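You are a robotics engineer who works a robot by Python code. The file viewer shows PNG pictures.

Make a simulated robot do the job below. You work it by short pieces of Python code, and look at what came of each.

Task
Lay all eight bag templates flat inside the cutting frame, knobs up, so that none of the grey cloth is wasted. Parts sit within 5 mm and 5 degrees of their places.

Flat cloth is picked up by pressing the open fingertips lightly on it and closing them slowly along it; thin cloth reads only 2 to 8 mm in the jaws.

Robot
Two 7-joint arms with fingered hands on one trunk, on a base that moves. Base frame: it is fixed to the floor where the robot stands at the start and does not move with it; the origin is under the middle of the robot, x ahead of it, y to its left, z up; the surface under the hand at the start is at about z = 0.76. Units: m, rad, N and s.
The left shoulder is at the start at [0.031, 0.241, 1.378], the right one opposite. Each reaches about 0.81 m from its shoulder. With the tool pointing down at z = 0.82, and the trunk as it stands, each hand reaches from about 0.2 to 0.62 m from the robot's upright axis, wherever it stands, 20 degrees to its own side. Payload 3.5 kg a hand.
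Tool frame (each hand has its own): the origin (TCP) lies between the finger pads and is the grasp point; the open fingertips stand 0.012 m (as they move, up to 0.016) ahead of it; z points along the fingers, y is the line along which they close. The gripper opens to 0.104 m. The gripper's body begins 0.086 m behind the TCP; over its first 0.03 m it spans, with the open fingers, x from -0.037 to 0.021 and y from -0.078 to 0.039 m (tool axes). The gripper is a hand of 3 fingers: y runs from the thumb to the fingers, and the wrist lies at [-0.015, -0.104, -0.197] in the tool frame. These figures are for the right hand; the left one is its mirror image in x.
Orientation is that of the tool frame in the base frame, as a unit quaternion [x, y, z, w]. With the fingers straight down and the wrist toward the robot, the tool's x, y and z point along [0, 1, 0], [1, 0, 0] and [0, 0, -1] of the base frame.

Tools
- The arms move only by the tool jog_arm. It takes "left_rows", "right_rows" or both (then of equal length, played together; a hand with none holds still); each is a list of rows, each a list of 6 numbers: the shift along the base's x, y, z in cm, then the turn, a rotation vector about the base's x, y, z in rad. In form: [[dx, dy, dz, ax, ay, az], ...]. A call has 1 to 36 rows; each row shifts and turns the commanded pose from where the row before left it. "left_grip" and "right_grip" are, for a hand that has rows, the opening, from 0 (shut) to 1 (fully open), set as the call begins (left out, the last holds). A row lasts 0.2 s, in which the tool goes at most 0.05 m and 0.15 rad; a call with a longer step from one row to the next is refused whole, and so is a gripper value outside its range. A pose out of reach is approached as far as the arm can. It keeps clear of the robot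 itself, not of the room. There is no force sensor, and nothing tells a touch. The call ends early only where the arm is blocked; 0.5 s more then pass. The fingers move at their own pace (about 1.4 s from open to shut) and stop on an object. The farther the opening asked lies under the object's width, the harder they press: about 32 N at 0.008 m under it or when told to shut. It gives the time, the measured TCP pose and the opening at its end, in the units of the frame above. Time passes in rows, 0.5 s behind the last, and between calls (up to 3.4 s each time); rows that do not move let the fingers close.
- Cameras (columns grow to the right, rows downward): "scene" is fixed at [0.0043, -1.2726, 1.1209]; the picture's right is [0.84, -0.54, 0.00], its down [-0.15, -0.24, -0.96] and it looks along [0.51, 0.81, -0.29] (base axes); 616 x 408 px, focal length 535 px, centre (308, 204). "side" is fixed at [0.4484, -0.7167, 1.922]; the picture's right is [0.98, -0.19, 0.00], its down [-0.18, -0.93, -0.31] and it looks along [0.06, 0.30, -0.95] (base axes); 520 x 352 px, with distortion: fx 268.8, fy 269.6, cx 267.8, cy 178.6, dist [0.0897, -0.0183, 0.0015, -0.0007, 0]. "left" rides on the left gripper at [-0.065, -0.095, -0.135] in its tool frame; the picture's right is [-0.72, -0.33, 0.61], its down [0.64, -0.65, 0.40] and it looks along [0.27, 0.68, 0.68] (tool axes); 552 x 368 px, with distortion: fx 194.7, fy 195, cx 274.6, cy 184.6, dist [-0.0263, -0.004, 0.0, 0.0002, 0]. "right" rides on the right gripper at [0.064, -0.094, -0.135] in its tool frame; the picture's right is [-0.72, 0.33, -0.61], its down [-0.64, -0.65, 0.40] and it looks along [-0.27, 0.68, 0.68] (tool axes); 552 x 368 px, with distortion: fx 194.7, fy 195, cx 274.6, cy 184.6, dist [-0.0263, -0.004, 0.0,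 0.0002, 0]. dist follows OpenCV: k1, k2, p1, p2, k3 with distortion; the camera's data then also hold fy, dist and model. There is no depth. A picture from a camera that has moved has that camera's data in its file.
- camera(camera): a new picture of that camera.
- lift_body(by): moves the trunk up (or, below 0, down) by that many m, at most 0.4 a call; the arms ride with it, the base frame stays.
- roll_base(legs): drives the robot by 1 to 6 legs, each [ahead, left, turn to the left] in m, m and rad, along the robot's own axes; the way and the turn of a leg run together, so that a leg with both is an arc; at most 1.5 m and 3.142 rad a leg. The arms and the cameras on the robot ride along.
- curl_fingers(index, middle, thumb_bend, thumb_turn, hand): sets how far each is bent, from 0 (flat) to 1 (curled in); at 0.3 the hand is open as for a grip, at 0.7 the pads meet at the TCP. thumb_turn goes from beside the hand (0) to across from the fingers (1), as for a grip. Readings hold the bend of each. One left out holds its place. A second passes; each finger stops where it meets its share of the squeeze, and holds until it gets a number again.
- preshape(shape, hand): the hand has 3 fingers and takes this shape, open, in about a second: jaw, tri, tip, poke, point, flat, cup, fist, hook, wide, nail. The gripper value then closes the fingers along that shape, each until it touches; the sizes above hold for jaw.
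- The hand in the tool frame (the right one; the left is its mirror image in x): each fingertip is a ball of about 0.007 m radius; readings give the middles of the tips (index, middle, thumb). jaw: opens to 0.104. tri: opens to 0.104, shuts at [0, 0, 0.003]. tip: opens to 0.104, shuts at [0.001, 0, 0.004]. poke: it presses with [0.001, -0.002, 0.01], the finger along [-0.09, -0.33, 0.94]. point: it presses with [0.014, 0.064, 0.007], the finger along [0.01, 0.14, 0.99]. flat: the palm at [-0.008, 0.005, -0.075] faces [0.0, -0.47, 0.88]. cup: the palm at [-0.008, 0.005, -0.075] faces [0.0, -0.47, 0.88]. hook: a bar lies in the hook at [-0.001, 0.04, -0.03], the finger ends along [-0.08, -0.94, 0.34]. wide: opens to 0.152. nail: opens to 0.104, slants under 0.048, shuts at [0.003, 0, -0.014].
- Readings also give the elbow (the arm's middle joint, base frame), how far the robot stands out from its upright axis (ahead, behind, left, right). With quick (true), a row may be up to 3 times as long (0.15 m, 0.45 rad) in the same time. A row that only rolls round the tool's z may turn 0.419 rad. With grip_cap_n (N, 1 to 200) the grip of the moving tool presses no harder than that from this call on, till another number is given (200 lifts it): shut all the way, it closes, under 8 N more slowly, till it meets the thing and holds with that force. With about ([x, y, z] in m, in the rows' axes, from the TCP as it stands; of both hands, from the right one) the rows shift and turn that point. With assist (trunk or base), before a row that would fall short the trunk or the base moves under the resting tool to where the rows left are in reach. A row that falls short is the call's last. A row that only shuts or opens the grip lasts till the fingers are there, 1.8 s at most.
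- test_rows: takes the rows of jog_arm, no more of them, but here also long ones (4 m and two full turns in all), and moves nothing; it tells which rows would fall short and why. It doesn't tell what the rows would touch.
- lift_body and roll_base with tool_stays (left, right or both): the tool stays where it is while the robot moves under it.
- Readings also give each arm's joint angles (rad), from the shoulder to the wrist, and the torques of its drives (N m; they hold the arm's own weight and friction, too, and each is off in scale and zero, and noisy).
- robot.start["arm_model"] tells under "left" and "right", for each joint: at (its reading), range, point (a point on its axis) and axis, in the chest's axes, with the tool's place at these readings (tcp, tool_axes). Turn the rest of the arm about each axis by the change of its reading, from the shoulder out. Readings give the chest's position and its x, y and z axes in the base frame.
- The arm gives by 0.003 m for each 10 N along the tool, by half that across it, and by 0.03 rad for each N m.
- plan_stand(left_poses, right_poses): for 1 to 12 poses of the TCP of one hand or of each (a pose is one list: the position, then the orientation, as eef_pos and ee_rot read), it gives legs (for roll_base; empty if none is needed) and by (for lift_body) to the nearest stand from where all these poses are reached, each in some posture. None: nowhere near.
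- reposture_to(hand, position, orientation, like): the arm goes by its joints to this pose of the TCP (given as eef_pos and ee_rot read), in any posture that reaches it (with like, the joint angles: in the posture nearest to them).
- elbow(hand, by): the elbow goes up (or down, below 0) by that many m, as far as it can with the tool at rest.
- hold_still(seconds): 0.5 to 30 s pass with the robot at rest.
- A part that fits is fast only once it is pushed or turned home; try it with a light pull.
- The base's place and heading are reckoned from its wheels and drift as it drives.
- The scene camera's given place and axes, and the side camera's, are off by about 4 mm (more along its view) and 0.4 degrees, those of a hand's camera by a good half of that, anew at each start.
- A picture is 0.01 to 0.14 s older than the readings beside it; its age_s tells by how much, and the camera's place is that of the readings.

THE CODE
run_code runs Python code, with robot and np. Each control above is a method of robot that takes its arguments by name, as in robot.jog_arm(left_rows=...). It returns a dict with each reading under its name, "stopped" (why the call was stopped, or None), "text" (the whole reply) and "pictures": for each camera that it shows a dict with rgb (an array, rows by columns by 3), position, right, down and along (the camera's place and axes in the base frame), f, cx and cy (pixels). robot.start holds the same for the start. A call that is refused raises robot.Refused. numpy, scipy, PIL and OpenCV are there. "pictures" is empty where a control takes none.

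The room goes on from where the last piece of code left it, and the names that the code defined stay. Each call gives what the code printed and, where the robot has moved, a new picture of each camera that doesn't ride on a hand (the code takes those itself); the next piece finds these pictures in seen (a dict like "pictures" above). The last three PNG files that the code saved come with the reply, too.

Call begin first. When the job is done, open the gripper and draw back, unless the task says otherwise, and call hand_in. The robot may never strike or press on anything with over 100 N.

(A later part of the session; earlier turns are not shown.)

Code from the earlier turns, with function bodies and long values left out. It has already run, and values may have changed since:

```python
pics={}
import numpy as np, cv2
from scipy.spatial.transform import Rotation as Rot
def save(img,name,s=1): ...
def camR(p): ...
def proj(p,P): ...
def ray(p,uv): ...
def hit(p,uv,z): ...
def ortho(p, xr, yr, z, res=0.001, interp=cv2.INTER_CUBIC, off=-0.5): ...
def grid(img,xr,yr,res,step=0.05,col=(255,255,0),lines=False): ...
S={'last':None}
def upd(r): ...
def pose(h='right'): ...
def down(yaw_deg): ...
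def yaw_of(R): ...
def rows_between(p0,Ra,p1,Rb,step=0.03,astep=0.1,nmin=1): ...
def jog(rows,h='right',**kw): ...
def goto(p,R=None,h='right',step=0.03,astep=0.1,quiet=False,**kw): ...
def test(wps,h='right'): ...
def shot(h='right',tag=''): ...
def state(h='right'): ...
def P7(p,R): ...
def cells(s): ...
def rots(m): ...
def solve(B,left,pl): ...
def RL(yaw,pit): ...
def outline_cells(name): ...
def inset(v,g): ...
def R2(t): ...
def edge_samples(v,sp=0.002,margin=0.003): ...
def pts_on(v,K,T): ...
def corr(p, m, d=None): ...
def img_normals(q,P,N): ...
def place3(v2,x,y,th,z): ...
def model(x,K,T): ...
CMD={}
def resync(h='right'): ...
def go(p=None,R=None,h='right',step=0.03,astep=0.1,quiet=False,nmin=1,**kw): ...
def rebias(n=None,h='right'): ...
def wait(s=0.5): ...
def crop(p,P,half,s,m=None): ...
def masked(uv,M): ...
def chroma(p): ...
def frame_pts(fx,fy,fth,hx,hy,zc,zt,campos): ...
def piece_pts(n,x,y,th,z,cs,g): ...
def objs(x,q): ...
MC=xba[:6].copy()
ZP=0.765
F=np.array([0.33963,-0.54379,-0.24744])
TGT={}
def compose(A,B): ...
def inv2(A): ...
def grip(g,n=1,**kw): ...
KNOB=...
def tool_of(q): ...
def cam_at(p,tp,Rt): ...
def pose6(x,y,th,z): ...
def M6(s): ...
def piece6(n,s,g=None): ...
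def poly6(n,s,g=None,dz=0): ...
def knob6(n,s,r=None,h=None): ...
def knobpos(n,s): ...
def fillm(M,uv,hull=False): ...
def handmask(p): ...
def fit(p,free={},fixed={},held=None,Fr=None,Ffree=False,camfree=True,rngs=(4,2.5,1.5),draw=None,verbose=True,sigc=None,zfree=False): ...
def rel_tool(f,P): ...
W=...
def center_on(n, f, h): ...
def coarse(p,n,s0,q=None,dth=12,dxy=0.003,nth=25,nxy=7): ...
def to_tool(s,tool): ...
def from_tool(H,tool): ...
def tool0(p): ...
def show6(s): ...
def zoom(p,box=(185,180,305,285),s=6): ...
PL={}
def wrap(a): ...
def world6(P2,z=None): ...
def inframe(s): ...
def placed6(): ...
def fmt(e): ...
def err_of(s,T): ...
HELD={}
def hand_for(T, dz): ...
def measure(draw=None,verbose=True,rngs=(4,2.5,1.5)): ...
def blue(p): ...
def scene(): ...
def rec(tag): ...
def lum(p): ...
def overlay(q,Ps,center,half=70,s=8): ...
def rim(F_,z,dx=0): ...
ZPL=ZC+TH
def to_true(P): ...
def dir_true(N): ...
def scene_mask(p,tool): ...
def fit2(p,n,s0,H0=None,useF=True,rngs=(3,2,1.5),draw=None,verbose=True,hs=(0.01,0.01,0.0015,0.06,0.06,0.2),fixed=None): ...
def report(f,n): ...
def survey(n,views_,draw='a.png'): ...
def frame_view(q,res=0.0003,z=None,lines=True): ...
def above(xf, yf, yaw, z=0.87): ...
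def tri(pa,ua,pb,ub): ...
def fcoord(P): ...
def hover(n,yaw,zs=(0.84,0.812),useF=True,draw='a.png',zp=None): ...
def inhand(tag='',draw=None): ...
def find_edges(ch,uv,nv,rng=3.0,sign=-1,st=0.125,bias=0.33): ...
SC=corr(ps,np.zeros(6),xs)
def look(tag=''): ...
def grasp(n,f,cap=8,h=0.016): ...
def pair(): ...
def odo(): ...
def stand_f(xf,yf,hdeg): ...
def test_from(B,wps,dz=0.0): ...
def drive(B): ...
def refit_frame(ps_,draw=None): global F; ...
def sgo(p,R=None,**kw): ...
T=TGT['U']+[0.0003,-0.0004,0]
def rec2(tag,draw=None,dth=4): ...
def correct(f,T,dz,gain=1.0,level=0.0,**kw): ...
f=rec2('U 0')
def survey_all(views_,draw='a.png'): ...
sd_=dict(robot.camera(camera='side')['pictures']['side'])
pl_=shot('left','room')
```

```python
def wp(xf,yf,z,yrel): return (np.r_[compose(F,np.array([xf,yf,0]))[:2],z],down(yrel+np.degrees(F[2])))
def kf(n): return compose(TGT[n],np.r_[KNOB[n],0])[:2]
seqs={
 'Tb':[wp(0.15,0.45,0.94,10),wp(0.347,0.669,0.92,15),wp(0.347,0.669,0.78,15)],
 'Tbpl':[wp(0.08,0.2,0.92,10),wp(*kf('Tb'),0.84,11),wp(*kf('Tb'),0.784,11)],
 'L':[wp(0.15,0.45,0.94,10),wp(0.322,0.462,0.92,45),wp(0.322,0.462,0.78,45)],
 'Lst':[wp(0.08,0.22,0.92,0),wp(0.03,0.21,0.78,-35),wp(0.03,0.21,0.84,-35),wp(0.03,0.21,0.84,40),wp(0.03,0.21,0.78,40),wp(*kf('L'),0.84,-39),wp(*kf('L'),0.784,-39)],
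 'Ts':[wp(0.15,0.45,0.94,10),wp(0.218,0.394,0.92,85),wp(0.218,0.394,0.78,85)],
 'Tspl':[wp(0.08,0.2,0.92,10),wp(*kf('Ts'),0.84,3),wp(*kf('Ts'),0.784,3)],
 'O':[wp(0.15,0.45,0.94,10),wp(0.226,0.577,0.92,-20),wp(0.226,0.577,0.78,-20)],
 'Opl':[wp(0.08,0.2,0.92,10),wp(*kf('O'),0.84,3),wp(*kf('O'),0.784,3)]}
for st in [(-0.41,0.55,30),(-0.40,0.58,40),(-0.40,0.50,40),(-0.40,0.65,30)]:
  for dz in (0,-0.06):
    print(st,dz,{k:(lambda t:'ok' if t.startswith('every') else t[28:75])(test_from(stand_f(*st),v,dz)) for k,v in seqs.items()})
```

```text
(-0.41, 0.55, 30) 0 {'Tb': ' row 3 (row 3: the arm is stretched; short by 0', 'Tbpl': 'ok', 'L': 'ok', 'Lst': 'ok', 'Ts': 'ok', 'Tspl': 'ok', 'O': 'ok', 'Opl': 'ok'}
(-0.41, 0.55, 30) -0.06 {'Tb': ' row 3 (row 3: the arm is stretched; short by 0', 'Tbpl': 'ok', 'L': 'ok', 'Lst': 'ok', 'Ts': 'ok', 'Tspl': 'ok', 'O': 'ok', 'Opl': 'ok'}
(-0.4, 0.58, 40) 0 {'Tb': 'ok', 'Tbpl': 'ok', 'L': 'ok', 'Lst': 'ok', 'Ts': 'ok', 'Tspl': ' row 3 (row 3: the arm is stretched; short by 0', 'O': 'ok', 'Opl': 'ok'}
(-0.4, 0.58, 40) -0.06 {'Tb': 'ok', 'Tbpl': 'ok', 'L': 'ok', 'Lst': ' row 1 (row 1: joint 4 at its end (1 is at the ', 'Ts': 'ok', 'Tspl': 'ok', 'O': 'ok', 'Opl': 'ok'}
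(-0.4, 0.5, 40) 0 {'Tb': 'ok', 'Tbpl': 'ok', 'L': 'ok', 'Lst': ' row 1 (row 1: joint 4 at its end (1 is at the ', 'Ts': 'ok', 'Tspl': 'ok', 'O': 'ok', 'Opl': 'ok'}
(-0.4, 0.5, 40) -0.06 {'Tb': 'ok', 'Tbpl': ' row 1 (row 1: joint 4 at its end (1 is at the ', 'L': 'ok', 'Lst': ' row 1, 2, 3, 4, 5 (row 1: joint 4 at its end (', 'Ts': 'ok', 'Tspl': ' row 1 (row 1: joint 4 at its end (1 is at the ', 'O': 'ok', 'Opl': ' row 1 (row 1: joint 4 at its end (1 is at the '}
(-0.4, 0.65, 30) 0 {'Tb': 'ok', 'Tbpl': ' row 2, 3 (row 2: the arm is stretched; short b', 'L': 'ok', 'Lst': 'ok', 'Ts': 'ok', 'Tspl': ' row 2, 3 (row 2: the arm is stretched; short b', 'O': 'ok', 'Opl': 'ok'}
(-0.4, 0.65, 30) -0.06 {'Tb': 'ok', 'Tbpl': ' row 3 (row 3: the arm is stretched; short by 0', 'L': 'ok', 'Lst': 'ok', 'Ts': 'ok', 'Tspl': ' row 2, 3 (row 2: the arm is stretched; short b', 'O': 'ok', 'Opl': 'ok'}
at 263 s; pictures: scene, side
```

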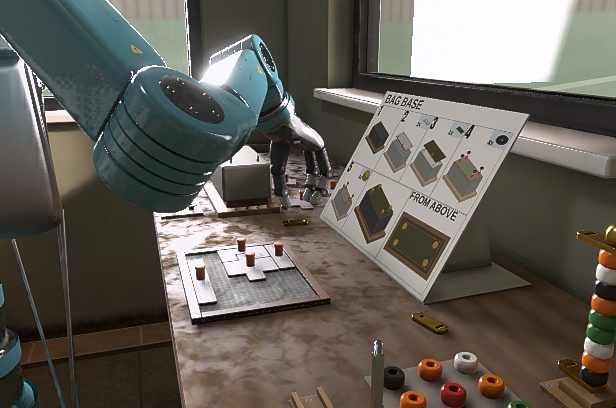

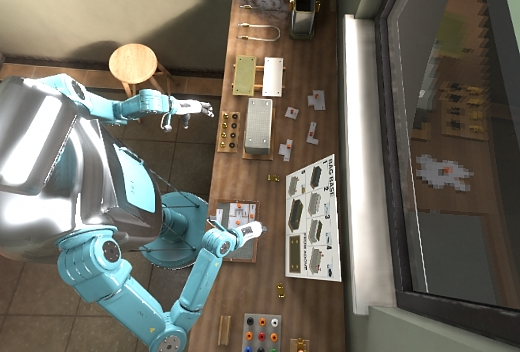

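```python
r=upd(robot.lift_body(by=0.13)); resync(); state()
print('elbow f',compose(inv2(F),np.r_[S['last']['right_elbow'][:2],0]),S['last']['left_eef_pos'])
assert pose()[0][2]>0.98
drive(stand_f(-0.405,0.54,40)); state()
print('base f',compose(inv2(F),odo()),'tcp f',compose(inv2(F),np.r_[pose()[0][:2],0]))
```

```text
right_eef_pos [0.417, -0.5863, 1.0191]
right_ee_rot [0.642, 0.767, 0.002, -0.002]
right_grip_width 0.0318
right_fingertips [[0.0059, 0.023, 0.0033], [-0.0115, 0.0234, 0.0037], [0.0004, -0.0251, 0.0033]]
right_joint angles [0.23, 0.798, -0.375, 2.147, 0.468, -1.368, 0.665]
right_elbow [0.1234, -0.8123, 1.1458]
robot x, y, heading [-0.0511, -0.3857, 0.17]
chest position [-0.0417, -0.3853, 1.3581]
trunk travel left (down, up) [-0.453, 0.301]
stands out [0.49, 0.24, 0.378, 0.526]
time 265.0
elbow f [-0.14681408 -0.31291058  0.24599564] [0.2805, -0.0962, 1.0487]
legs [[0.208 0.435 0.   ]
 [0.    0.    0.282]]
odo [0.0779 0.0773 0.458 ] want [0.0807 0.0778 0.4521]
right_eef_pos [0.5854, 0.0171, 1.0199]
right_ee_rot [0.527, 0.85, 0.002, -0.002]
right_grip_width 0.0318
right_fingertips [[0.0059, 0.023, 0.0033], [-0.0115, 0.0234, 0.0037], [0.0004, -0.0251, 0.0033]]
right_joint angles [0.232, 0.796, -0.377, 2.149, 0.466, -1.37, 0.667]
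right_elbow [0.3677, -0.2791, 1.1509]
robot x, y, heading [0.0779, 0.0773, 0.458]
chest position [0.0893, 0.0805, 1.3588]
trunk travel left (down, up) [-0.453, 0.301]
stands out [0.49, 0.24, 0.378, 0.525]
time 270.1
base f [-0.40758159  0.53882806  0.70399564] tcp f [0.09930033 0.60402783 0.24599564]
at 270 s; pictures: scene, side
```

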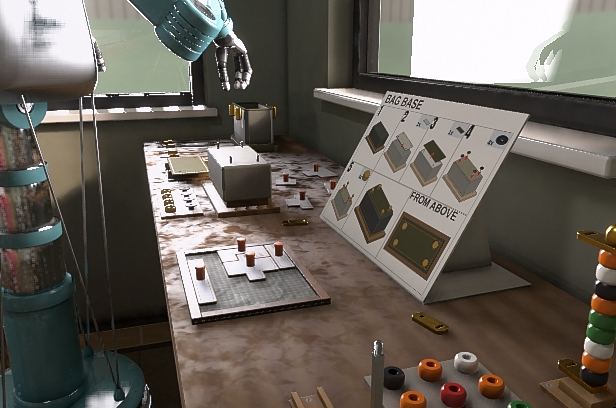

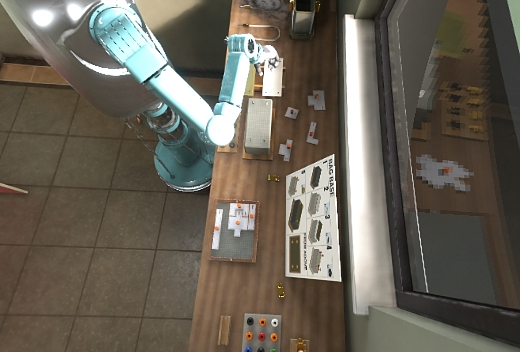

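```python
def elb():
    e=S['last']['right_elbow']; return np.round(np.r_[compose(inv2(F),np.r_[e[:2],0])[:2],e[2]],3)
sgo(*wp(0.12,0.35,1.01,20)); sgo(*wp(0.08,0.10,0.99,-10)); sgo(*wp(0.06,0.03,0.92,-20)); print(elb())
r=upd(robot.lift_body(by=-0.15,tool_stays='right')); wait(0.5); resync(); print(elb(),S['last']['chest position'],S['last']['left_eef_pos'])
v1=above(-0.02,0.04,-40,0.89); sgo(v1[0],down(v1[1])); pa=look('reg')
v2=above(-0.03,0.06,-15,0.88); sgo(v2[0],down(v2[1])); pb=look('reg')
sgo(*wp(0.07,0.10,0.90,0)); pc_=look('reg')
rebias()
refit_frame([pa,pb,pc_],draw='a.png'); print(elb())
```

```text
go [ 0.5436 -0.2343  1.01  ] yaw 5.9 err mm [0.2 1.3 0.5] deg [0.24 0.09 0.42]
go [ 0.4439 -0.4671  0.99  ] yaw -24.1 err mm [-3.9  2.2  2. ] deg [ 0.19 -0.29  0.01]
go [ 0.4075 -0.5301  0.92  ] yaw -34.1 err mm [-0.5  2.2 -0.4] deg [0.1  0.05 0.15]
[-0.297  0.156  1.164]
[-0.309  0.137  1.087] [0.1175, 0.0936, 1.2092] [0.3164, 0.4491, 0.8944]
go [ 0.3608 -0.6111  0.89  ] yaw -40.0 err mm [ 1.4 -1.3  0.5] deg [-0.11 -0.3   0.05]
go [ 0.3999 -0.5669  0.88  ] yaw -15.0 err mm [ 1.8 -0.3 -1.7] deg [-0.02 -0.16  0.05]
go [ 0.4342 -0.4646  0.9   ] yaw -14.1 err mm [ 1.3 -0.7 -0.5] deg [ 0.14 -0.18 -0.03]
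rebias [ 1.48 -0.77 -0.57] [ 0.   -0.22  0.02]
 fit d mm [-0.5  1.2  0.2] deg [-0.05  0.07 -0.26] {'I4': (118, 0.11), 'I6': (96, 0.16), 'cross': (160, 0.17), 'U': (116, 0.34), 'F': (82, 0.08)}
  F [ 0.3421 -0.5418 -0.2415] vs old (0.15, 2.73 mm, 0.26 deg)
 fit d mm [-0.8  0.3 -0.6] deg [-0.04  0.   -0.39] {'I4': (117, 0.07), 'I6': (65, 0.18), 'cross': (160, 0.18), 'U': (136, 0.19), 'F': (51, 0.07)}
  F [ 0.3426 -0.5413 -0.2392] vs old (0.59, 3.31 mm, 0.39 deg)
 fit d mm [ 0.2  0.5 -0.5] deg [ 0.02 -0.03  0.69] {'I4': (115, 0.09), 'cross': (148, 0.17), 'U': (136, 0.1), 'F': (54, 0.08)}
  F [ 0.3429 -0.542  -0.2407] vs old (0.91, 2.59 mm, 0.31 deg)
[-0.298  0.155  1.046]
at 285 s; pictures: scene, side, a.png
```

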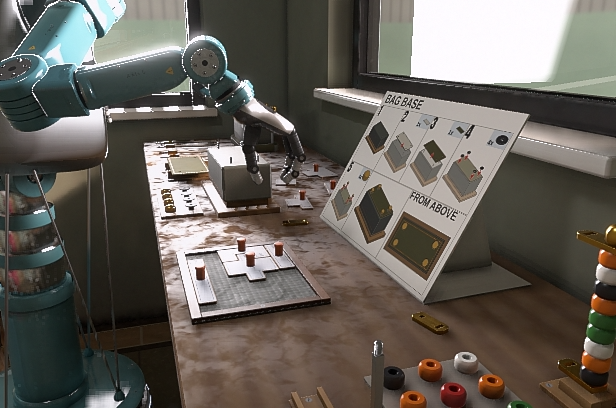

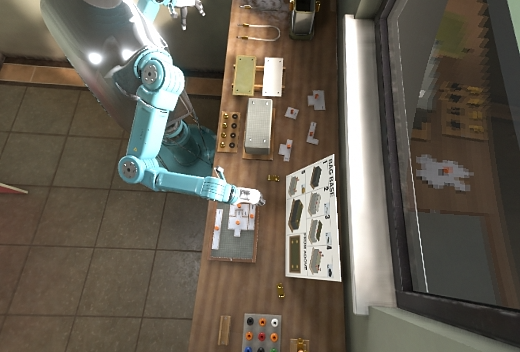

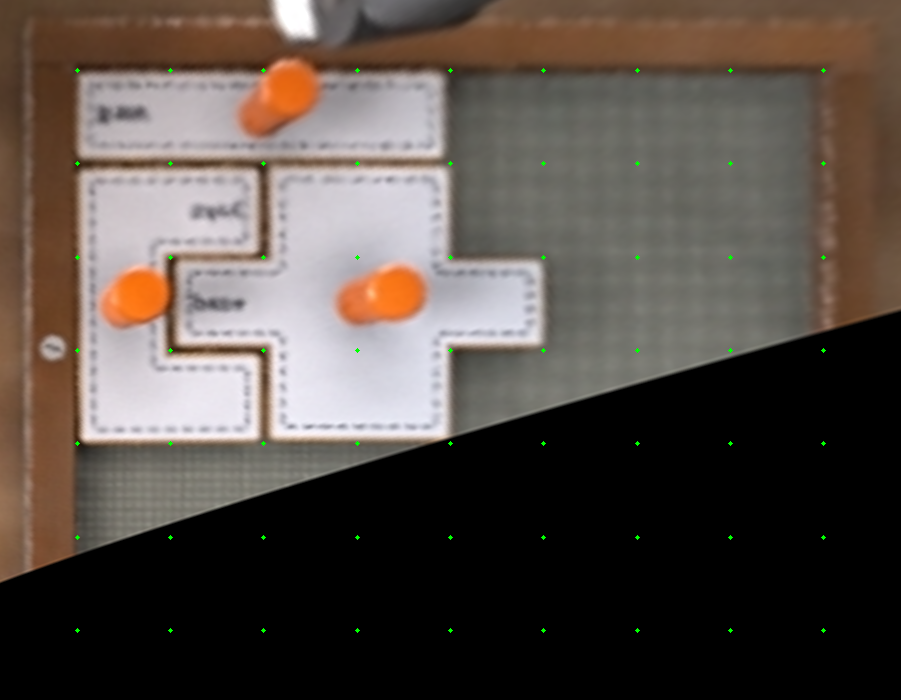

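```python
sgo(*wp(0.14,0.22,0.93,5)); print(elb())
far=[]
for w in (wp(0.22,0.34,0.93,10),wp(0.30,0.42,0.92,10),wp(0.30,0.56,0.92,20)):
    sgo(*w,step=0.025); print(elb()); far.append(look('far'))
xr=(0.56,0.92); yr=(-0.32,0.10)
ims=[grid(ortho(corr(p,MC),xr,yr,ZP,0.0006),xr,yr,0.0006,0.04) for p in far]
save(np.vstack([np.hstack(ims[:2]),np.hstack([ims[2],ims[2]*0])]),'a.png')
```

```text
go [ 0.5309 -0.3613  0.93  ] yaw -8.8 err mm [-2.   0.5  0.5] deg [-0.09 -0.07 -0.31]
[-0.225  0.142  1.043]
go [ 0.6372 -0.2639  0.93  ] yaw -3.8 err mm [-2.3  0.9  0.8] deg [ 0.01  0.32 -0.27]
[-0.1    0.146  1.054]
go [ 0.7339 -0.2052  0.92  ] yaw -3.8 err mm [-1.8 -1.  -0.3] deg [ 0.09  0.24 -0.27]
[0.002 0.193 1.094]
go [ 0.7673 -0.0692  0.92  ] yaw 6.2 err mm [-1.8  1.5  0. ] deg [-0.09  0.08 -0.06]
[0.041 0.294 1.048]
at 293 s; pictures: scene, side, a.png
```

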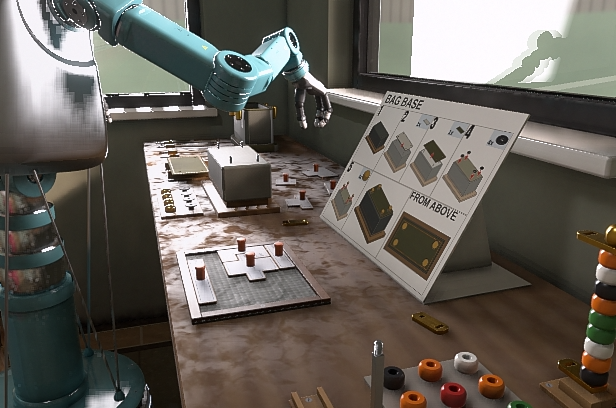

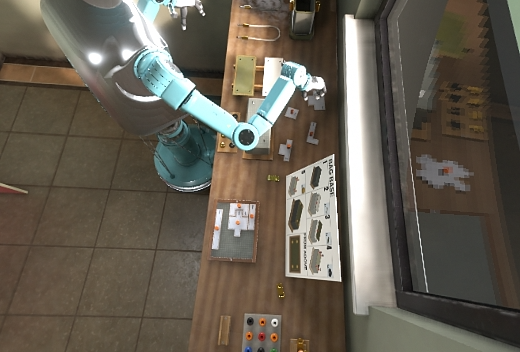

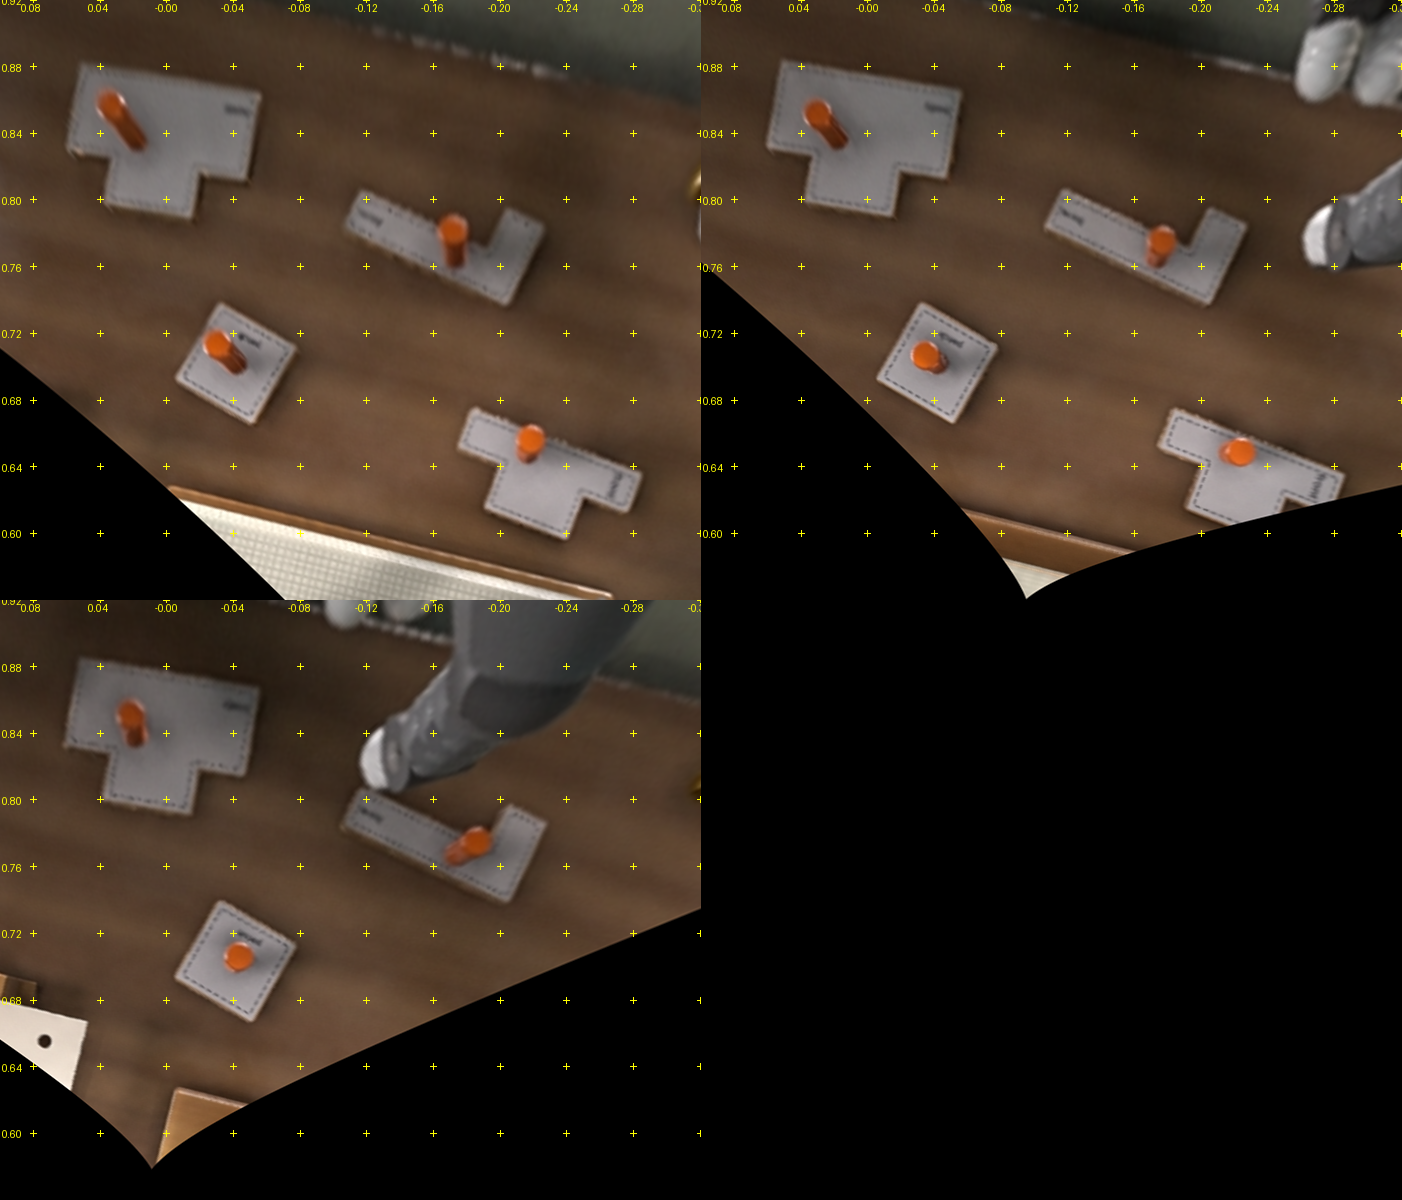

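```python
def from_knob(n,x,y,deg): th=np.radians(deg); c=np.array([x,y])-R2(th)@KNOB[n]; return pose6(c[0],c[1],th,ZP)
ini={'Tb':from_knob('Tb',0.838,0.018,-10),'L':from_knob('L',0.767,-0.173,-28),'O':from_knob('O',0.702,-0.042,-31),'Ts':from_knob('Ts',0.648,-0.216,-22)}
for n,i in (('Tb',2),('L',1),('O',1),('Ts',0)):
    p=far[i]; s=coarse(p,n,ini[n],dth=4,nth=9,dxy=0.004,nxy=5); f=fit(p,free={n:s},rngs=(3,2,1.5)); W[n]=f['O'][n]; print(n,show6(W[n]),'knob f',np.round(inframe(np.r_[knobpos(n,W[n]),0,0,0])[:2],3))
q=corr(far[1],MC)
save(np.hstack([overlay(corr(far[i],MC),[(piece6(n,W[n])[0],(0,255,0)),(knob6(n,W[n]),(0,0,255))],W[n][:3],40,6) for n,i in (('Tb',2),('L',1),('O',1),('Ts',0))]),'b.png')
r=upd(robot.elbow(hand='right',by=0.06)); print(elb(),pose()[0]-CMD['right'][0])
k=knobpos('Tb',W['Tb']); YT=np.degrees(F[2])+20
print(test([(np.r_[k[:2],0.86],down(YT)),(np.r_[k[:2],0.778],down(YT))]))
```

```text
fit d mm [-0.   0.  -0.2] deg [-0.01  0.01  0.  ] {'Tb': (172, 0.07)}
Tb xyz [836.2   5.4 765. ] tilt [0. 0.] yaw -9.80 knob f [0.348 0.663]
 fit d mm [-0.   0.  -0.1] deg [-0.01 -0.   -0.  ] {'L': (139, 0.1)}
L xyz [ 785.  -166.8  765. ] tilt [0. 0.] yaw -25.51 knob f [0.324 0.459]
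 fit d mm [-0.  -0.  -0.5] deg [-0.04 -0.01  0.  ] {'O': (100, 0.11)}
O xyz [702.6 -41.7 765. ] tilt [0. 0.] yaw -30.17 knob f [0.231 0.571]
 fit d mm [-0.   0.  -0.1] deg [-0. -0.  0.] {'Ts': (133, 0.1)}
Ts xyz [ 630.9 -224.5  765. ] tilt [0. 0.] yaw -21.26 knob f [0.22  0.389]
[0.059 0.27  1.107] [-0.00116635 -0.0006707   0.        ]
every row is in reach
right fingertips at the last pose, as now bent (base frame): [[0.861, 0.029, 0.774], [0.863, 0.012, 0.774], [0.814, 0.017, 0.775]]
at 294 s; pictures: scene, side, b.png
```

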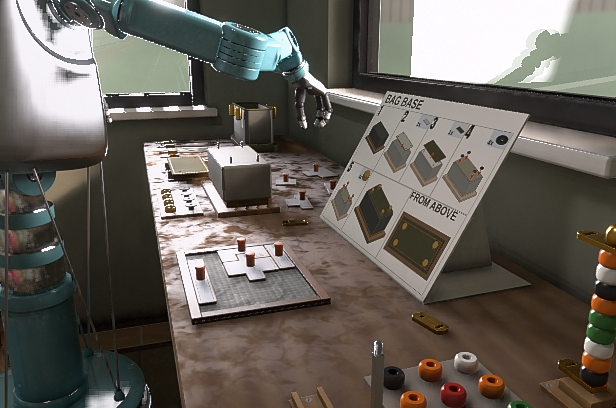

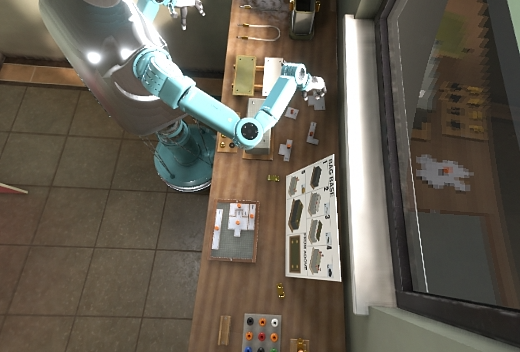

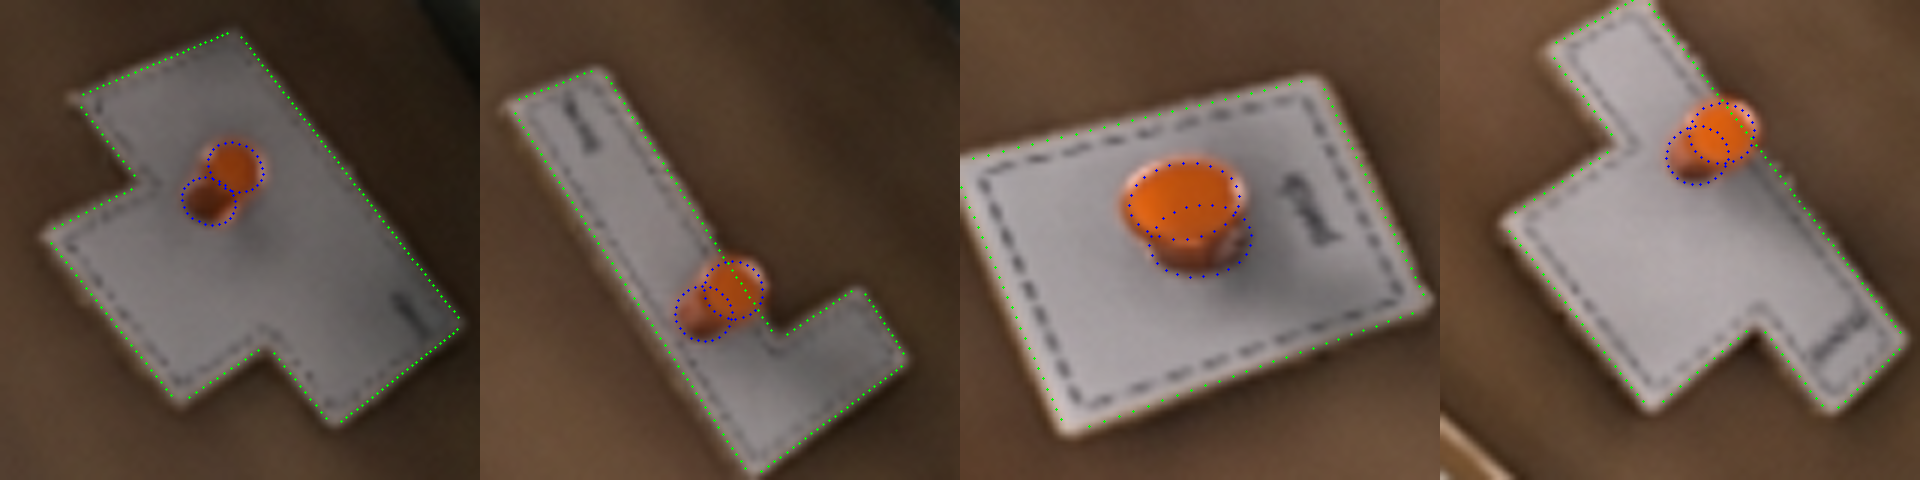

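```python
for yr_ in (0,10,20):
    print(yr_,test([wp(0.31,0.64,0.86,yr_),wp(0.348,0.663,0.83,yr_),wp(0.348,0.663,0.777,yr_),wp(0.30,0.60,0.85,yr_),wp(0.22,0.45,0.93,yr_),wp(0.12,0.22,0.93,yr_),wp(*kf('Tb'),0.84,yr_+6),wp(*kf('Tb'),0.782,yr_+6)]).split('\n')[0])
YT=np.degrees(F[2])+12
sgo(*wp(0.31,0.63,0.86,12),step=0.02); print(elb())
f=hover('Tb',YT,zs=(0.835,0.81),useF=False,draw='a.png'); print(elb())
```

```text
0 every row is in reach
10 every row is in reach
20 every row is in reach
go [ 0.7936 -0.0036  0.86  ] yaw -1.8 err mm [-0.3 -0.3 -0.9] deg [0.08 0.24 0.16]
[0.066 0.355 1.065]
 fit d mm [-0.   0.   0.4] deg [-0.02 -0.02 -0.  ] {'Tb': (137, 0.14)}
  moved [ 0.3 -0.8] 0.24 knob in tool [-0.8  1.2 70.3]
 fit d mm [-0.   0.   0.4] deg [-0.   -0.01  0.  ] {'Tb': (120, 0.13)}
  moved [ 0.2 -0.1] -0.05 knob in tool [-0.2  0.4 46.2]
[0.062 0.425 1.056]
at 298 s; pictures: scene, side, a.png
```

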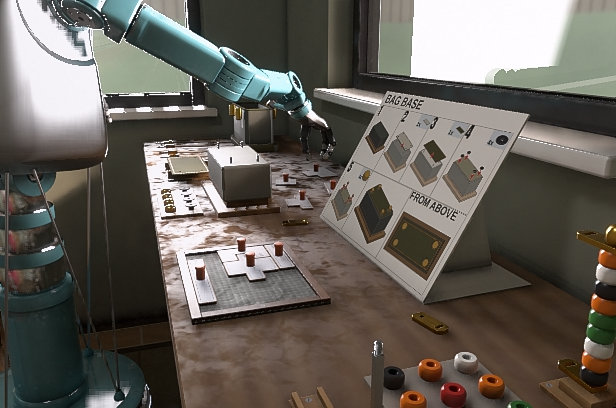

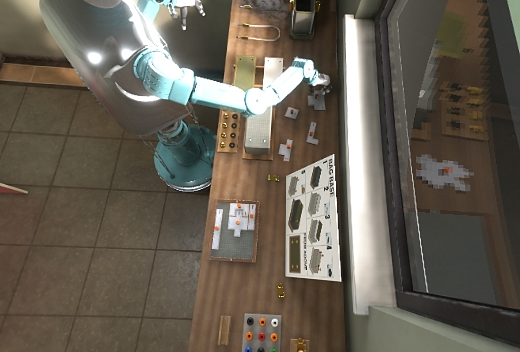

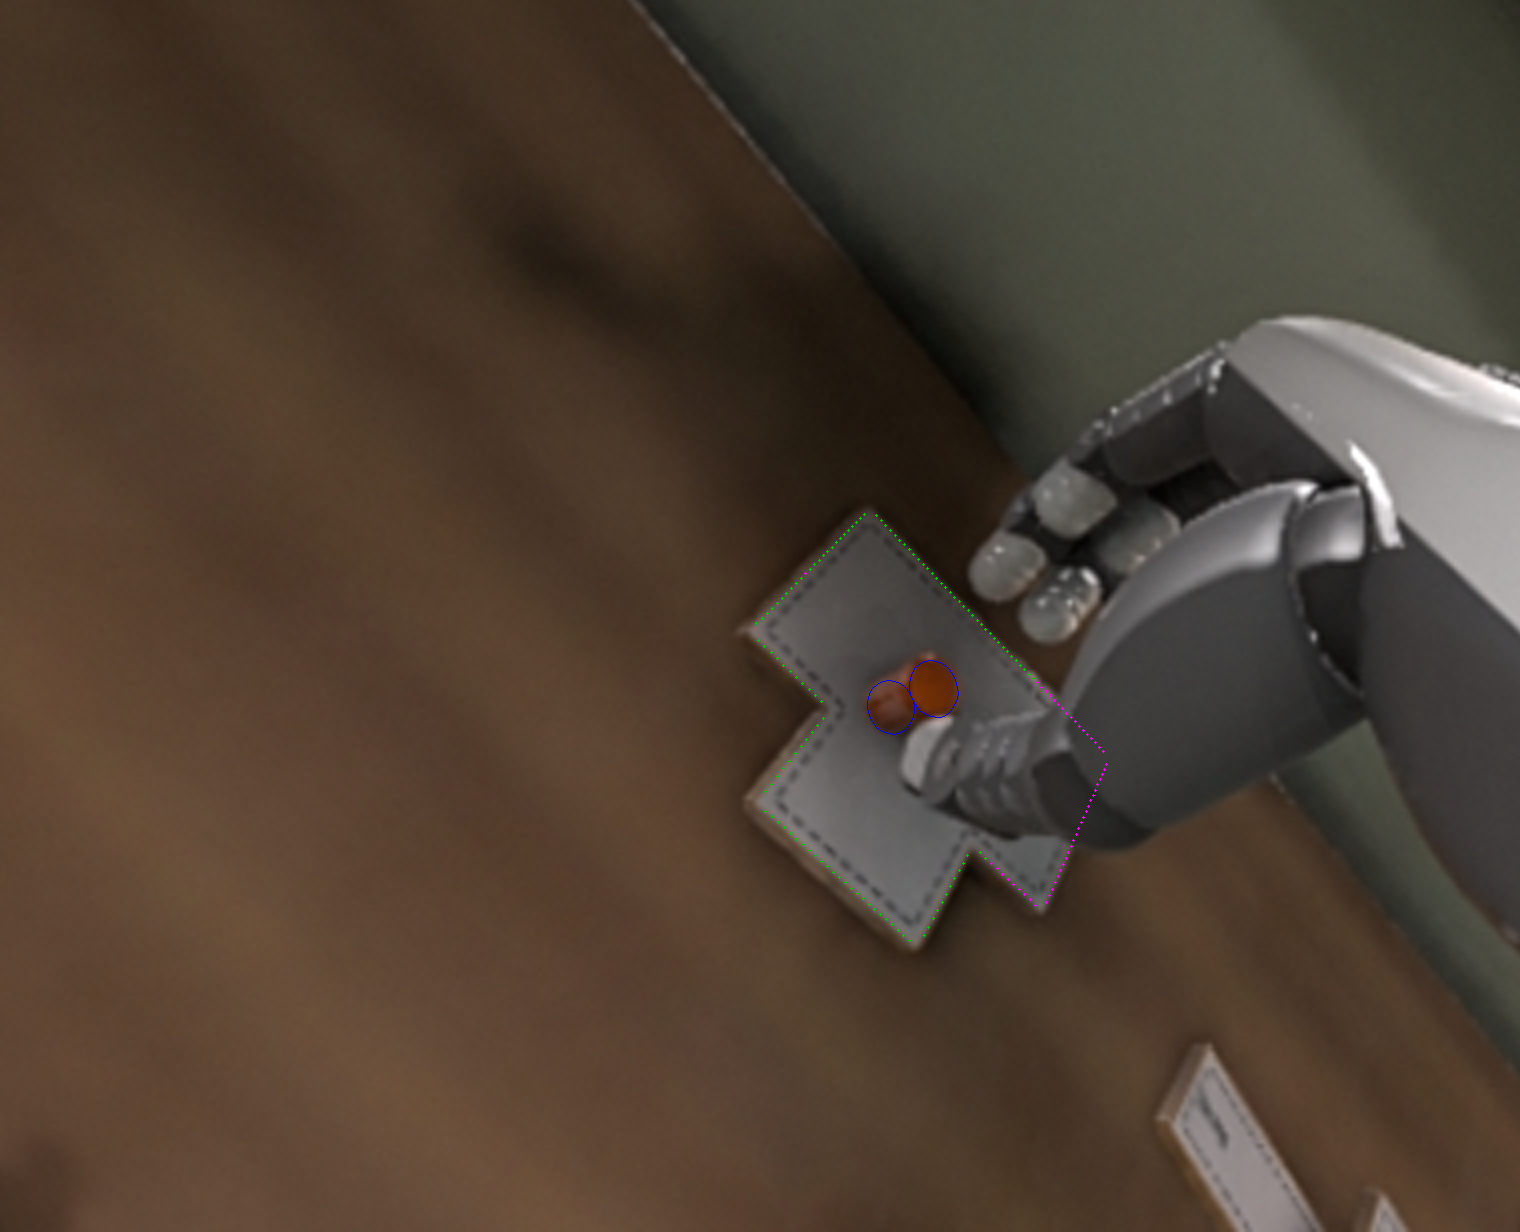

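```python
f=grasp('Tb',f,cap=9)
go(CMD['right'][0]+[0,0,0.015],step=0.005,quiet=True); f=inhand('lift'); HELD['H0']=HELD['H']; wait(2); f=inhand('w')
save(pair(),'a.png')
```

```text
fit d mm [-0.   0.   0.2] deg [-0.01 -0.   -0.  ] {'Tb': (87, 0.12)}
  rest [-0.8  0.2  0.7]
grip 0.0062 [[0.006, 0.0124, 0.0044], [-0.0112, 0.0071, 0.0037], [0.0003, -0.01, 0.0028]] [0.66, 0.7, 0.67, 1.0]
 fit d mm [-0.  0.  0.] deg [-0.   -0.04  0.  ] {'Tb': (104, 0.16)}
  closed xyz [838.6   4.4 765. ] tilt [0. 0.] yaw -8.71 turned 0.9 yaw in hand -7.05 [ 0.2  3.1 15.2]
 fit d mm [ 0.  0. -0.] deg [-0.   -0.03  0.  ] {'Tb': (104, 0.11)}
   lift tilt [0.03 1.21] yaw in hand -7.47 [ 0.1  3.  15.3] width 0.0074
 fit d mm [ 0. -0.  0.] deg [-0.   -0.02  0.  ] {'Tb': (105, 0.09)}
   w tilt [0.12 2.06] yaw in hand -7.59 [ 0.2  2.8 15.3] width 0.0074
at 307 s; pictures: scene, side, a.png
```

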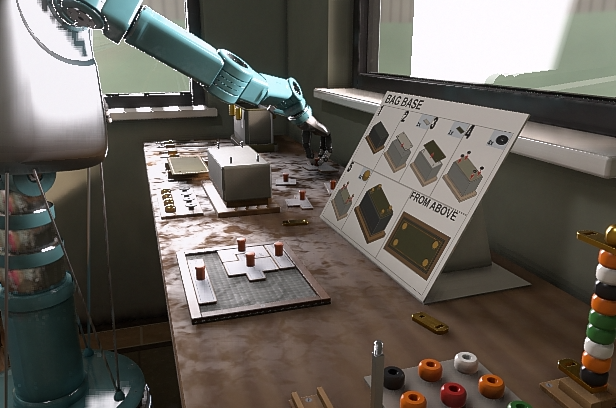

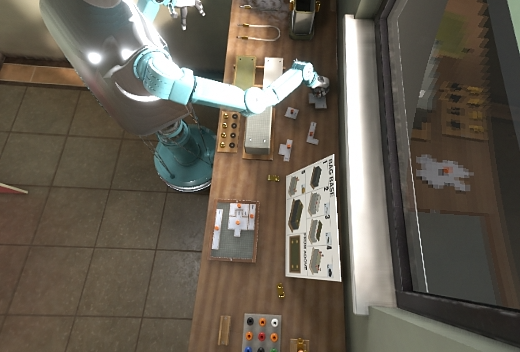

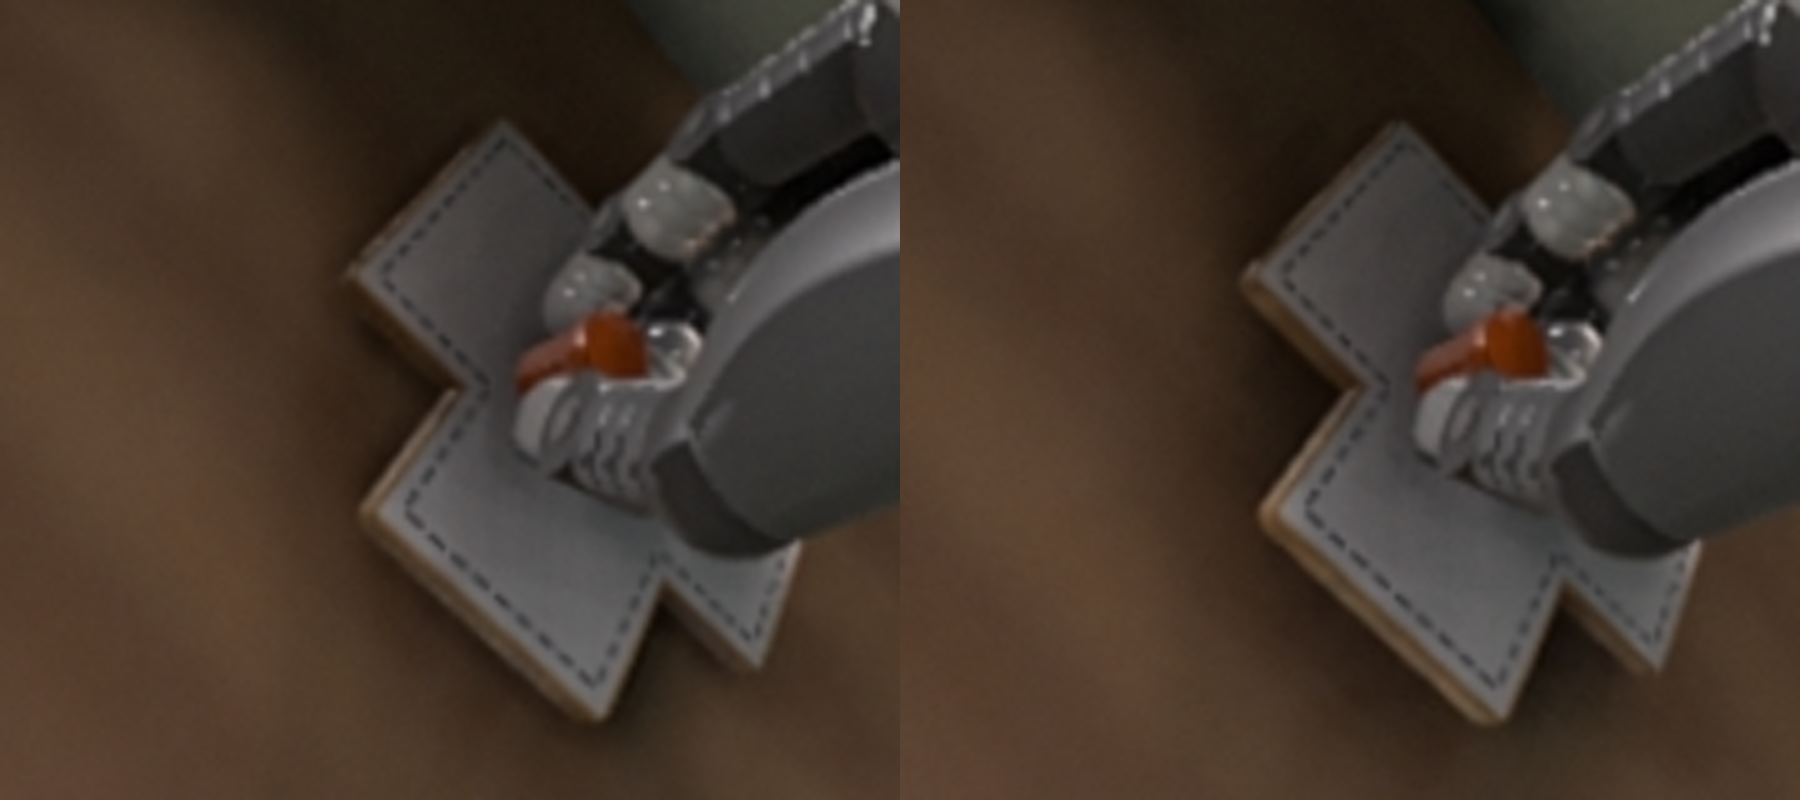

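```python
HELD['H0']=HELD['H']
T=TGT['Tb']+[0.0005,-0.0007,0]
tp,R=hand_for(T+[-0.003,0,0],0.04); print(tp,yaw_of(R))
wps=[wp(0.34,0.655,0.83,12),wp(0.28,0.56,0.87,12),wp(0.24,0.45,0.93,12),wp(0.13,0.22,0.93,10),wp(0.07,0.05,0.86,8),(tp,R),(tp-[0,0,0.042],R)]
t=test(wps); print(t); assert t.startswith('every')
for w in wps[:-1]: go(*w,step=0.02,astep=0.08,quiet=True); print(elb(),S['last']['right_grip_width'])
f=rec2('Tb 40',dth=12)
correct(f,T+[-0.002,0,0],0.012,step=0.008,level=0.6); f=rec2('Tb 12',draw='a.png')
```

```text
[ 0.36794109 -0.59244826  0.82498931] -6.183356566641952
every row is in reach
right fingertips at the last pose, as now bent (base frame): [[0.381, -0.588, 0.779], [0.373, -0.604, 0.78], [0.359, -0.591, 0.781]]
[0.068 0.402 1.06 ] 0.0074
[0.051 0.276 1.082] 0.0069
[0.013 0.179 1.207] 0.0069
[-0.14   0.13   1.345] 0.0057
[-0.188  0.099  1.276] 0.0054
[-0.185  0.092  1.212] 0.0054
Tb 40 cmd z 0.8250 tool z 0.8276  Tb err (-4.21, -0.46 mm, -1.56 deg) seat 42.7 tilt(frame axes) [1.15 4.62] yaw in hand -9.30 knob in tool [ 0.7  2.1 14.9]
Tb 12 cmd z 0.7940 tool z 0.7960  Tb err (-2.42, -0.96 mm, -0.84 deg) seat 11.2 tilt(frame axes) [1.75 0.5 ] yaw in hand -9.88 knob in tool [ 0.7  2.  14.8]
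at 320 s; pictures: scene, side, a.png
```

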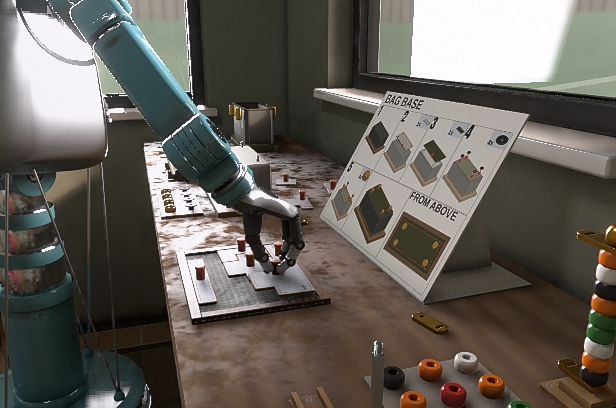

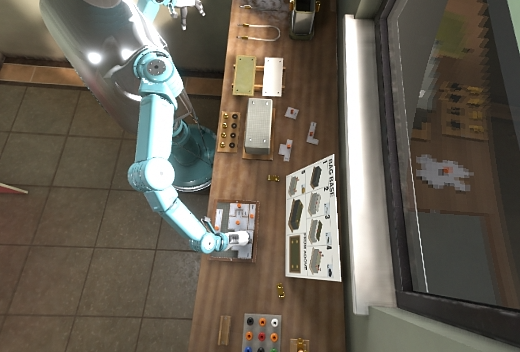

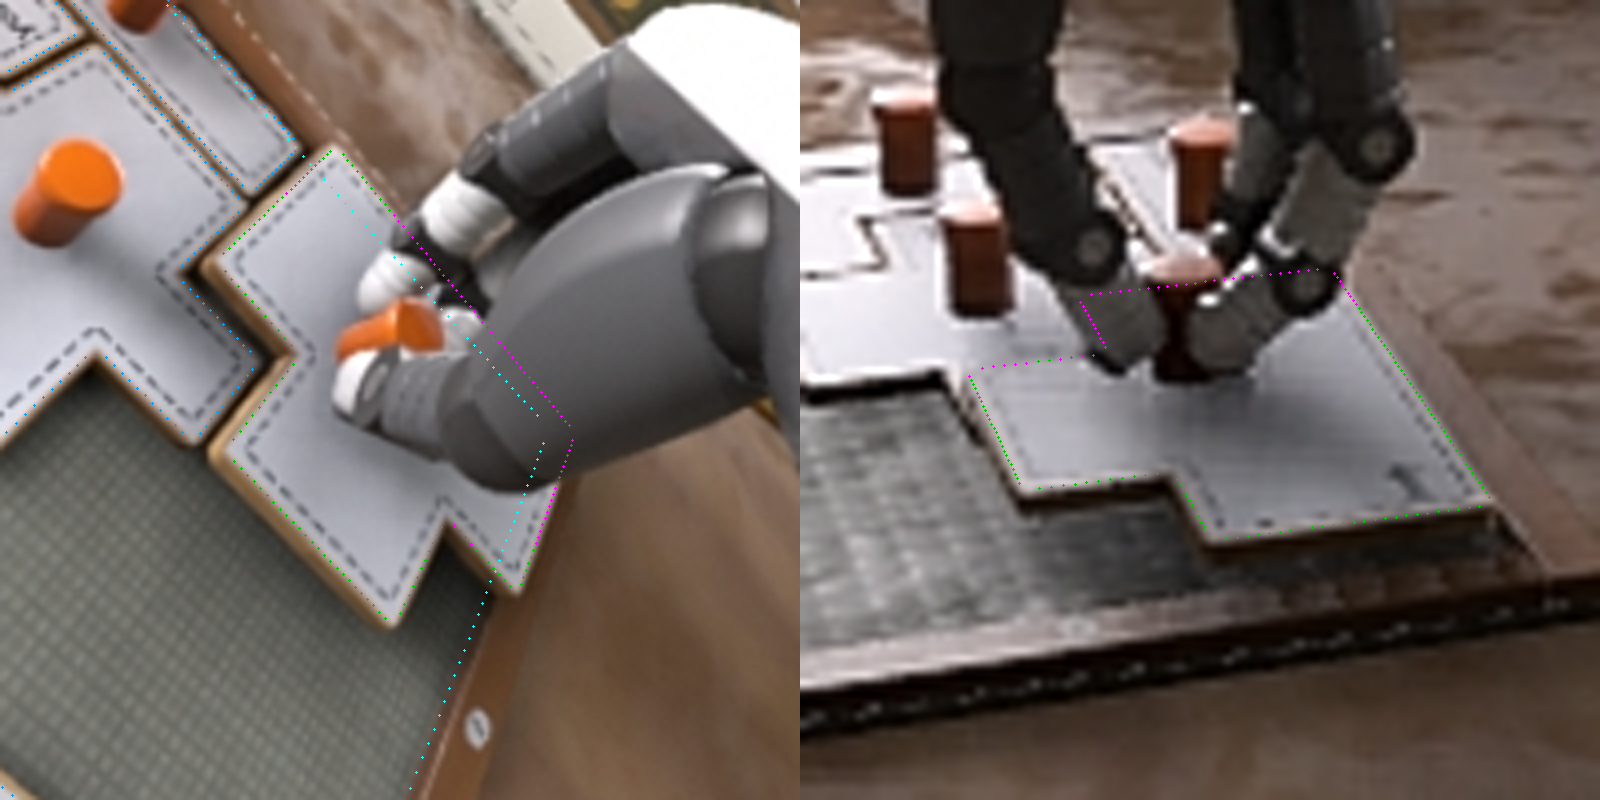

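```python
def lineup(f,T,dz=0.0068,tol=0.0004,tola=0.3,nmax=5,draw='a.png'):
    n=HELD['n']
    for i in range(nmax):
        s=f['O'][n]; e=err_of(s,T)
        if i>0 and np.abs(e[:2]).max()<tol and abs(np.degrees(e[2]))<tola and np.degrees(np.abs(s[3:5]).max())<1.0 and abs(s[2]-ZPL-dz)<0.001: print('lined up',fmt(e)); save(f['im'],draw); return f,True
        correct(f,T,dz,gain=1.0 if np.abs(e[:2]).max()>0.002 else 0.7,level=0.7 if np.degrees(np.abs(s[3:5]).max())>0.6 else 0,step=0.004); f=rec2(n+' line')
    save(f['im'],draw); return f,False
T=TGT['Tb']+[0.0003,-0.0006,0]
f,ok=lineup(f,T,draw='a.png'); print(ok)
```

```text
Tb line cmd z 0.7894 tool z 0.7919  Tb err (-0.25, -0.72 mm, -0.01 deg) seat 7.3 tilt(frame axes) [ 0.58 -0.06] yaw in hand -9.92 knob in tool [ 0.7  2.1 14.8]
Tb line cmd z 0.7888 tool z 0.7912  Tb err (0.55, -0.98 mm, -0.02 deg) seat 6.6 tilt(frame axes) [ 0.57 -0.12] yaw in hand -9.93 knob in tool [ 0.7  2.1 14.8]
lined up (0.25, -0.38 mm, -0.02 deg)
True
at 323 s; pictures: scene, side, a.png
```

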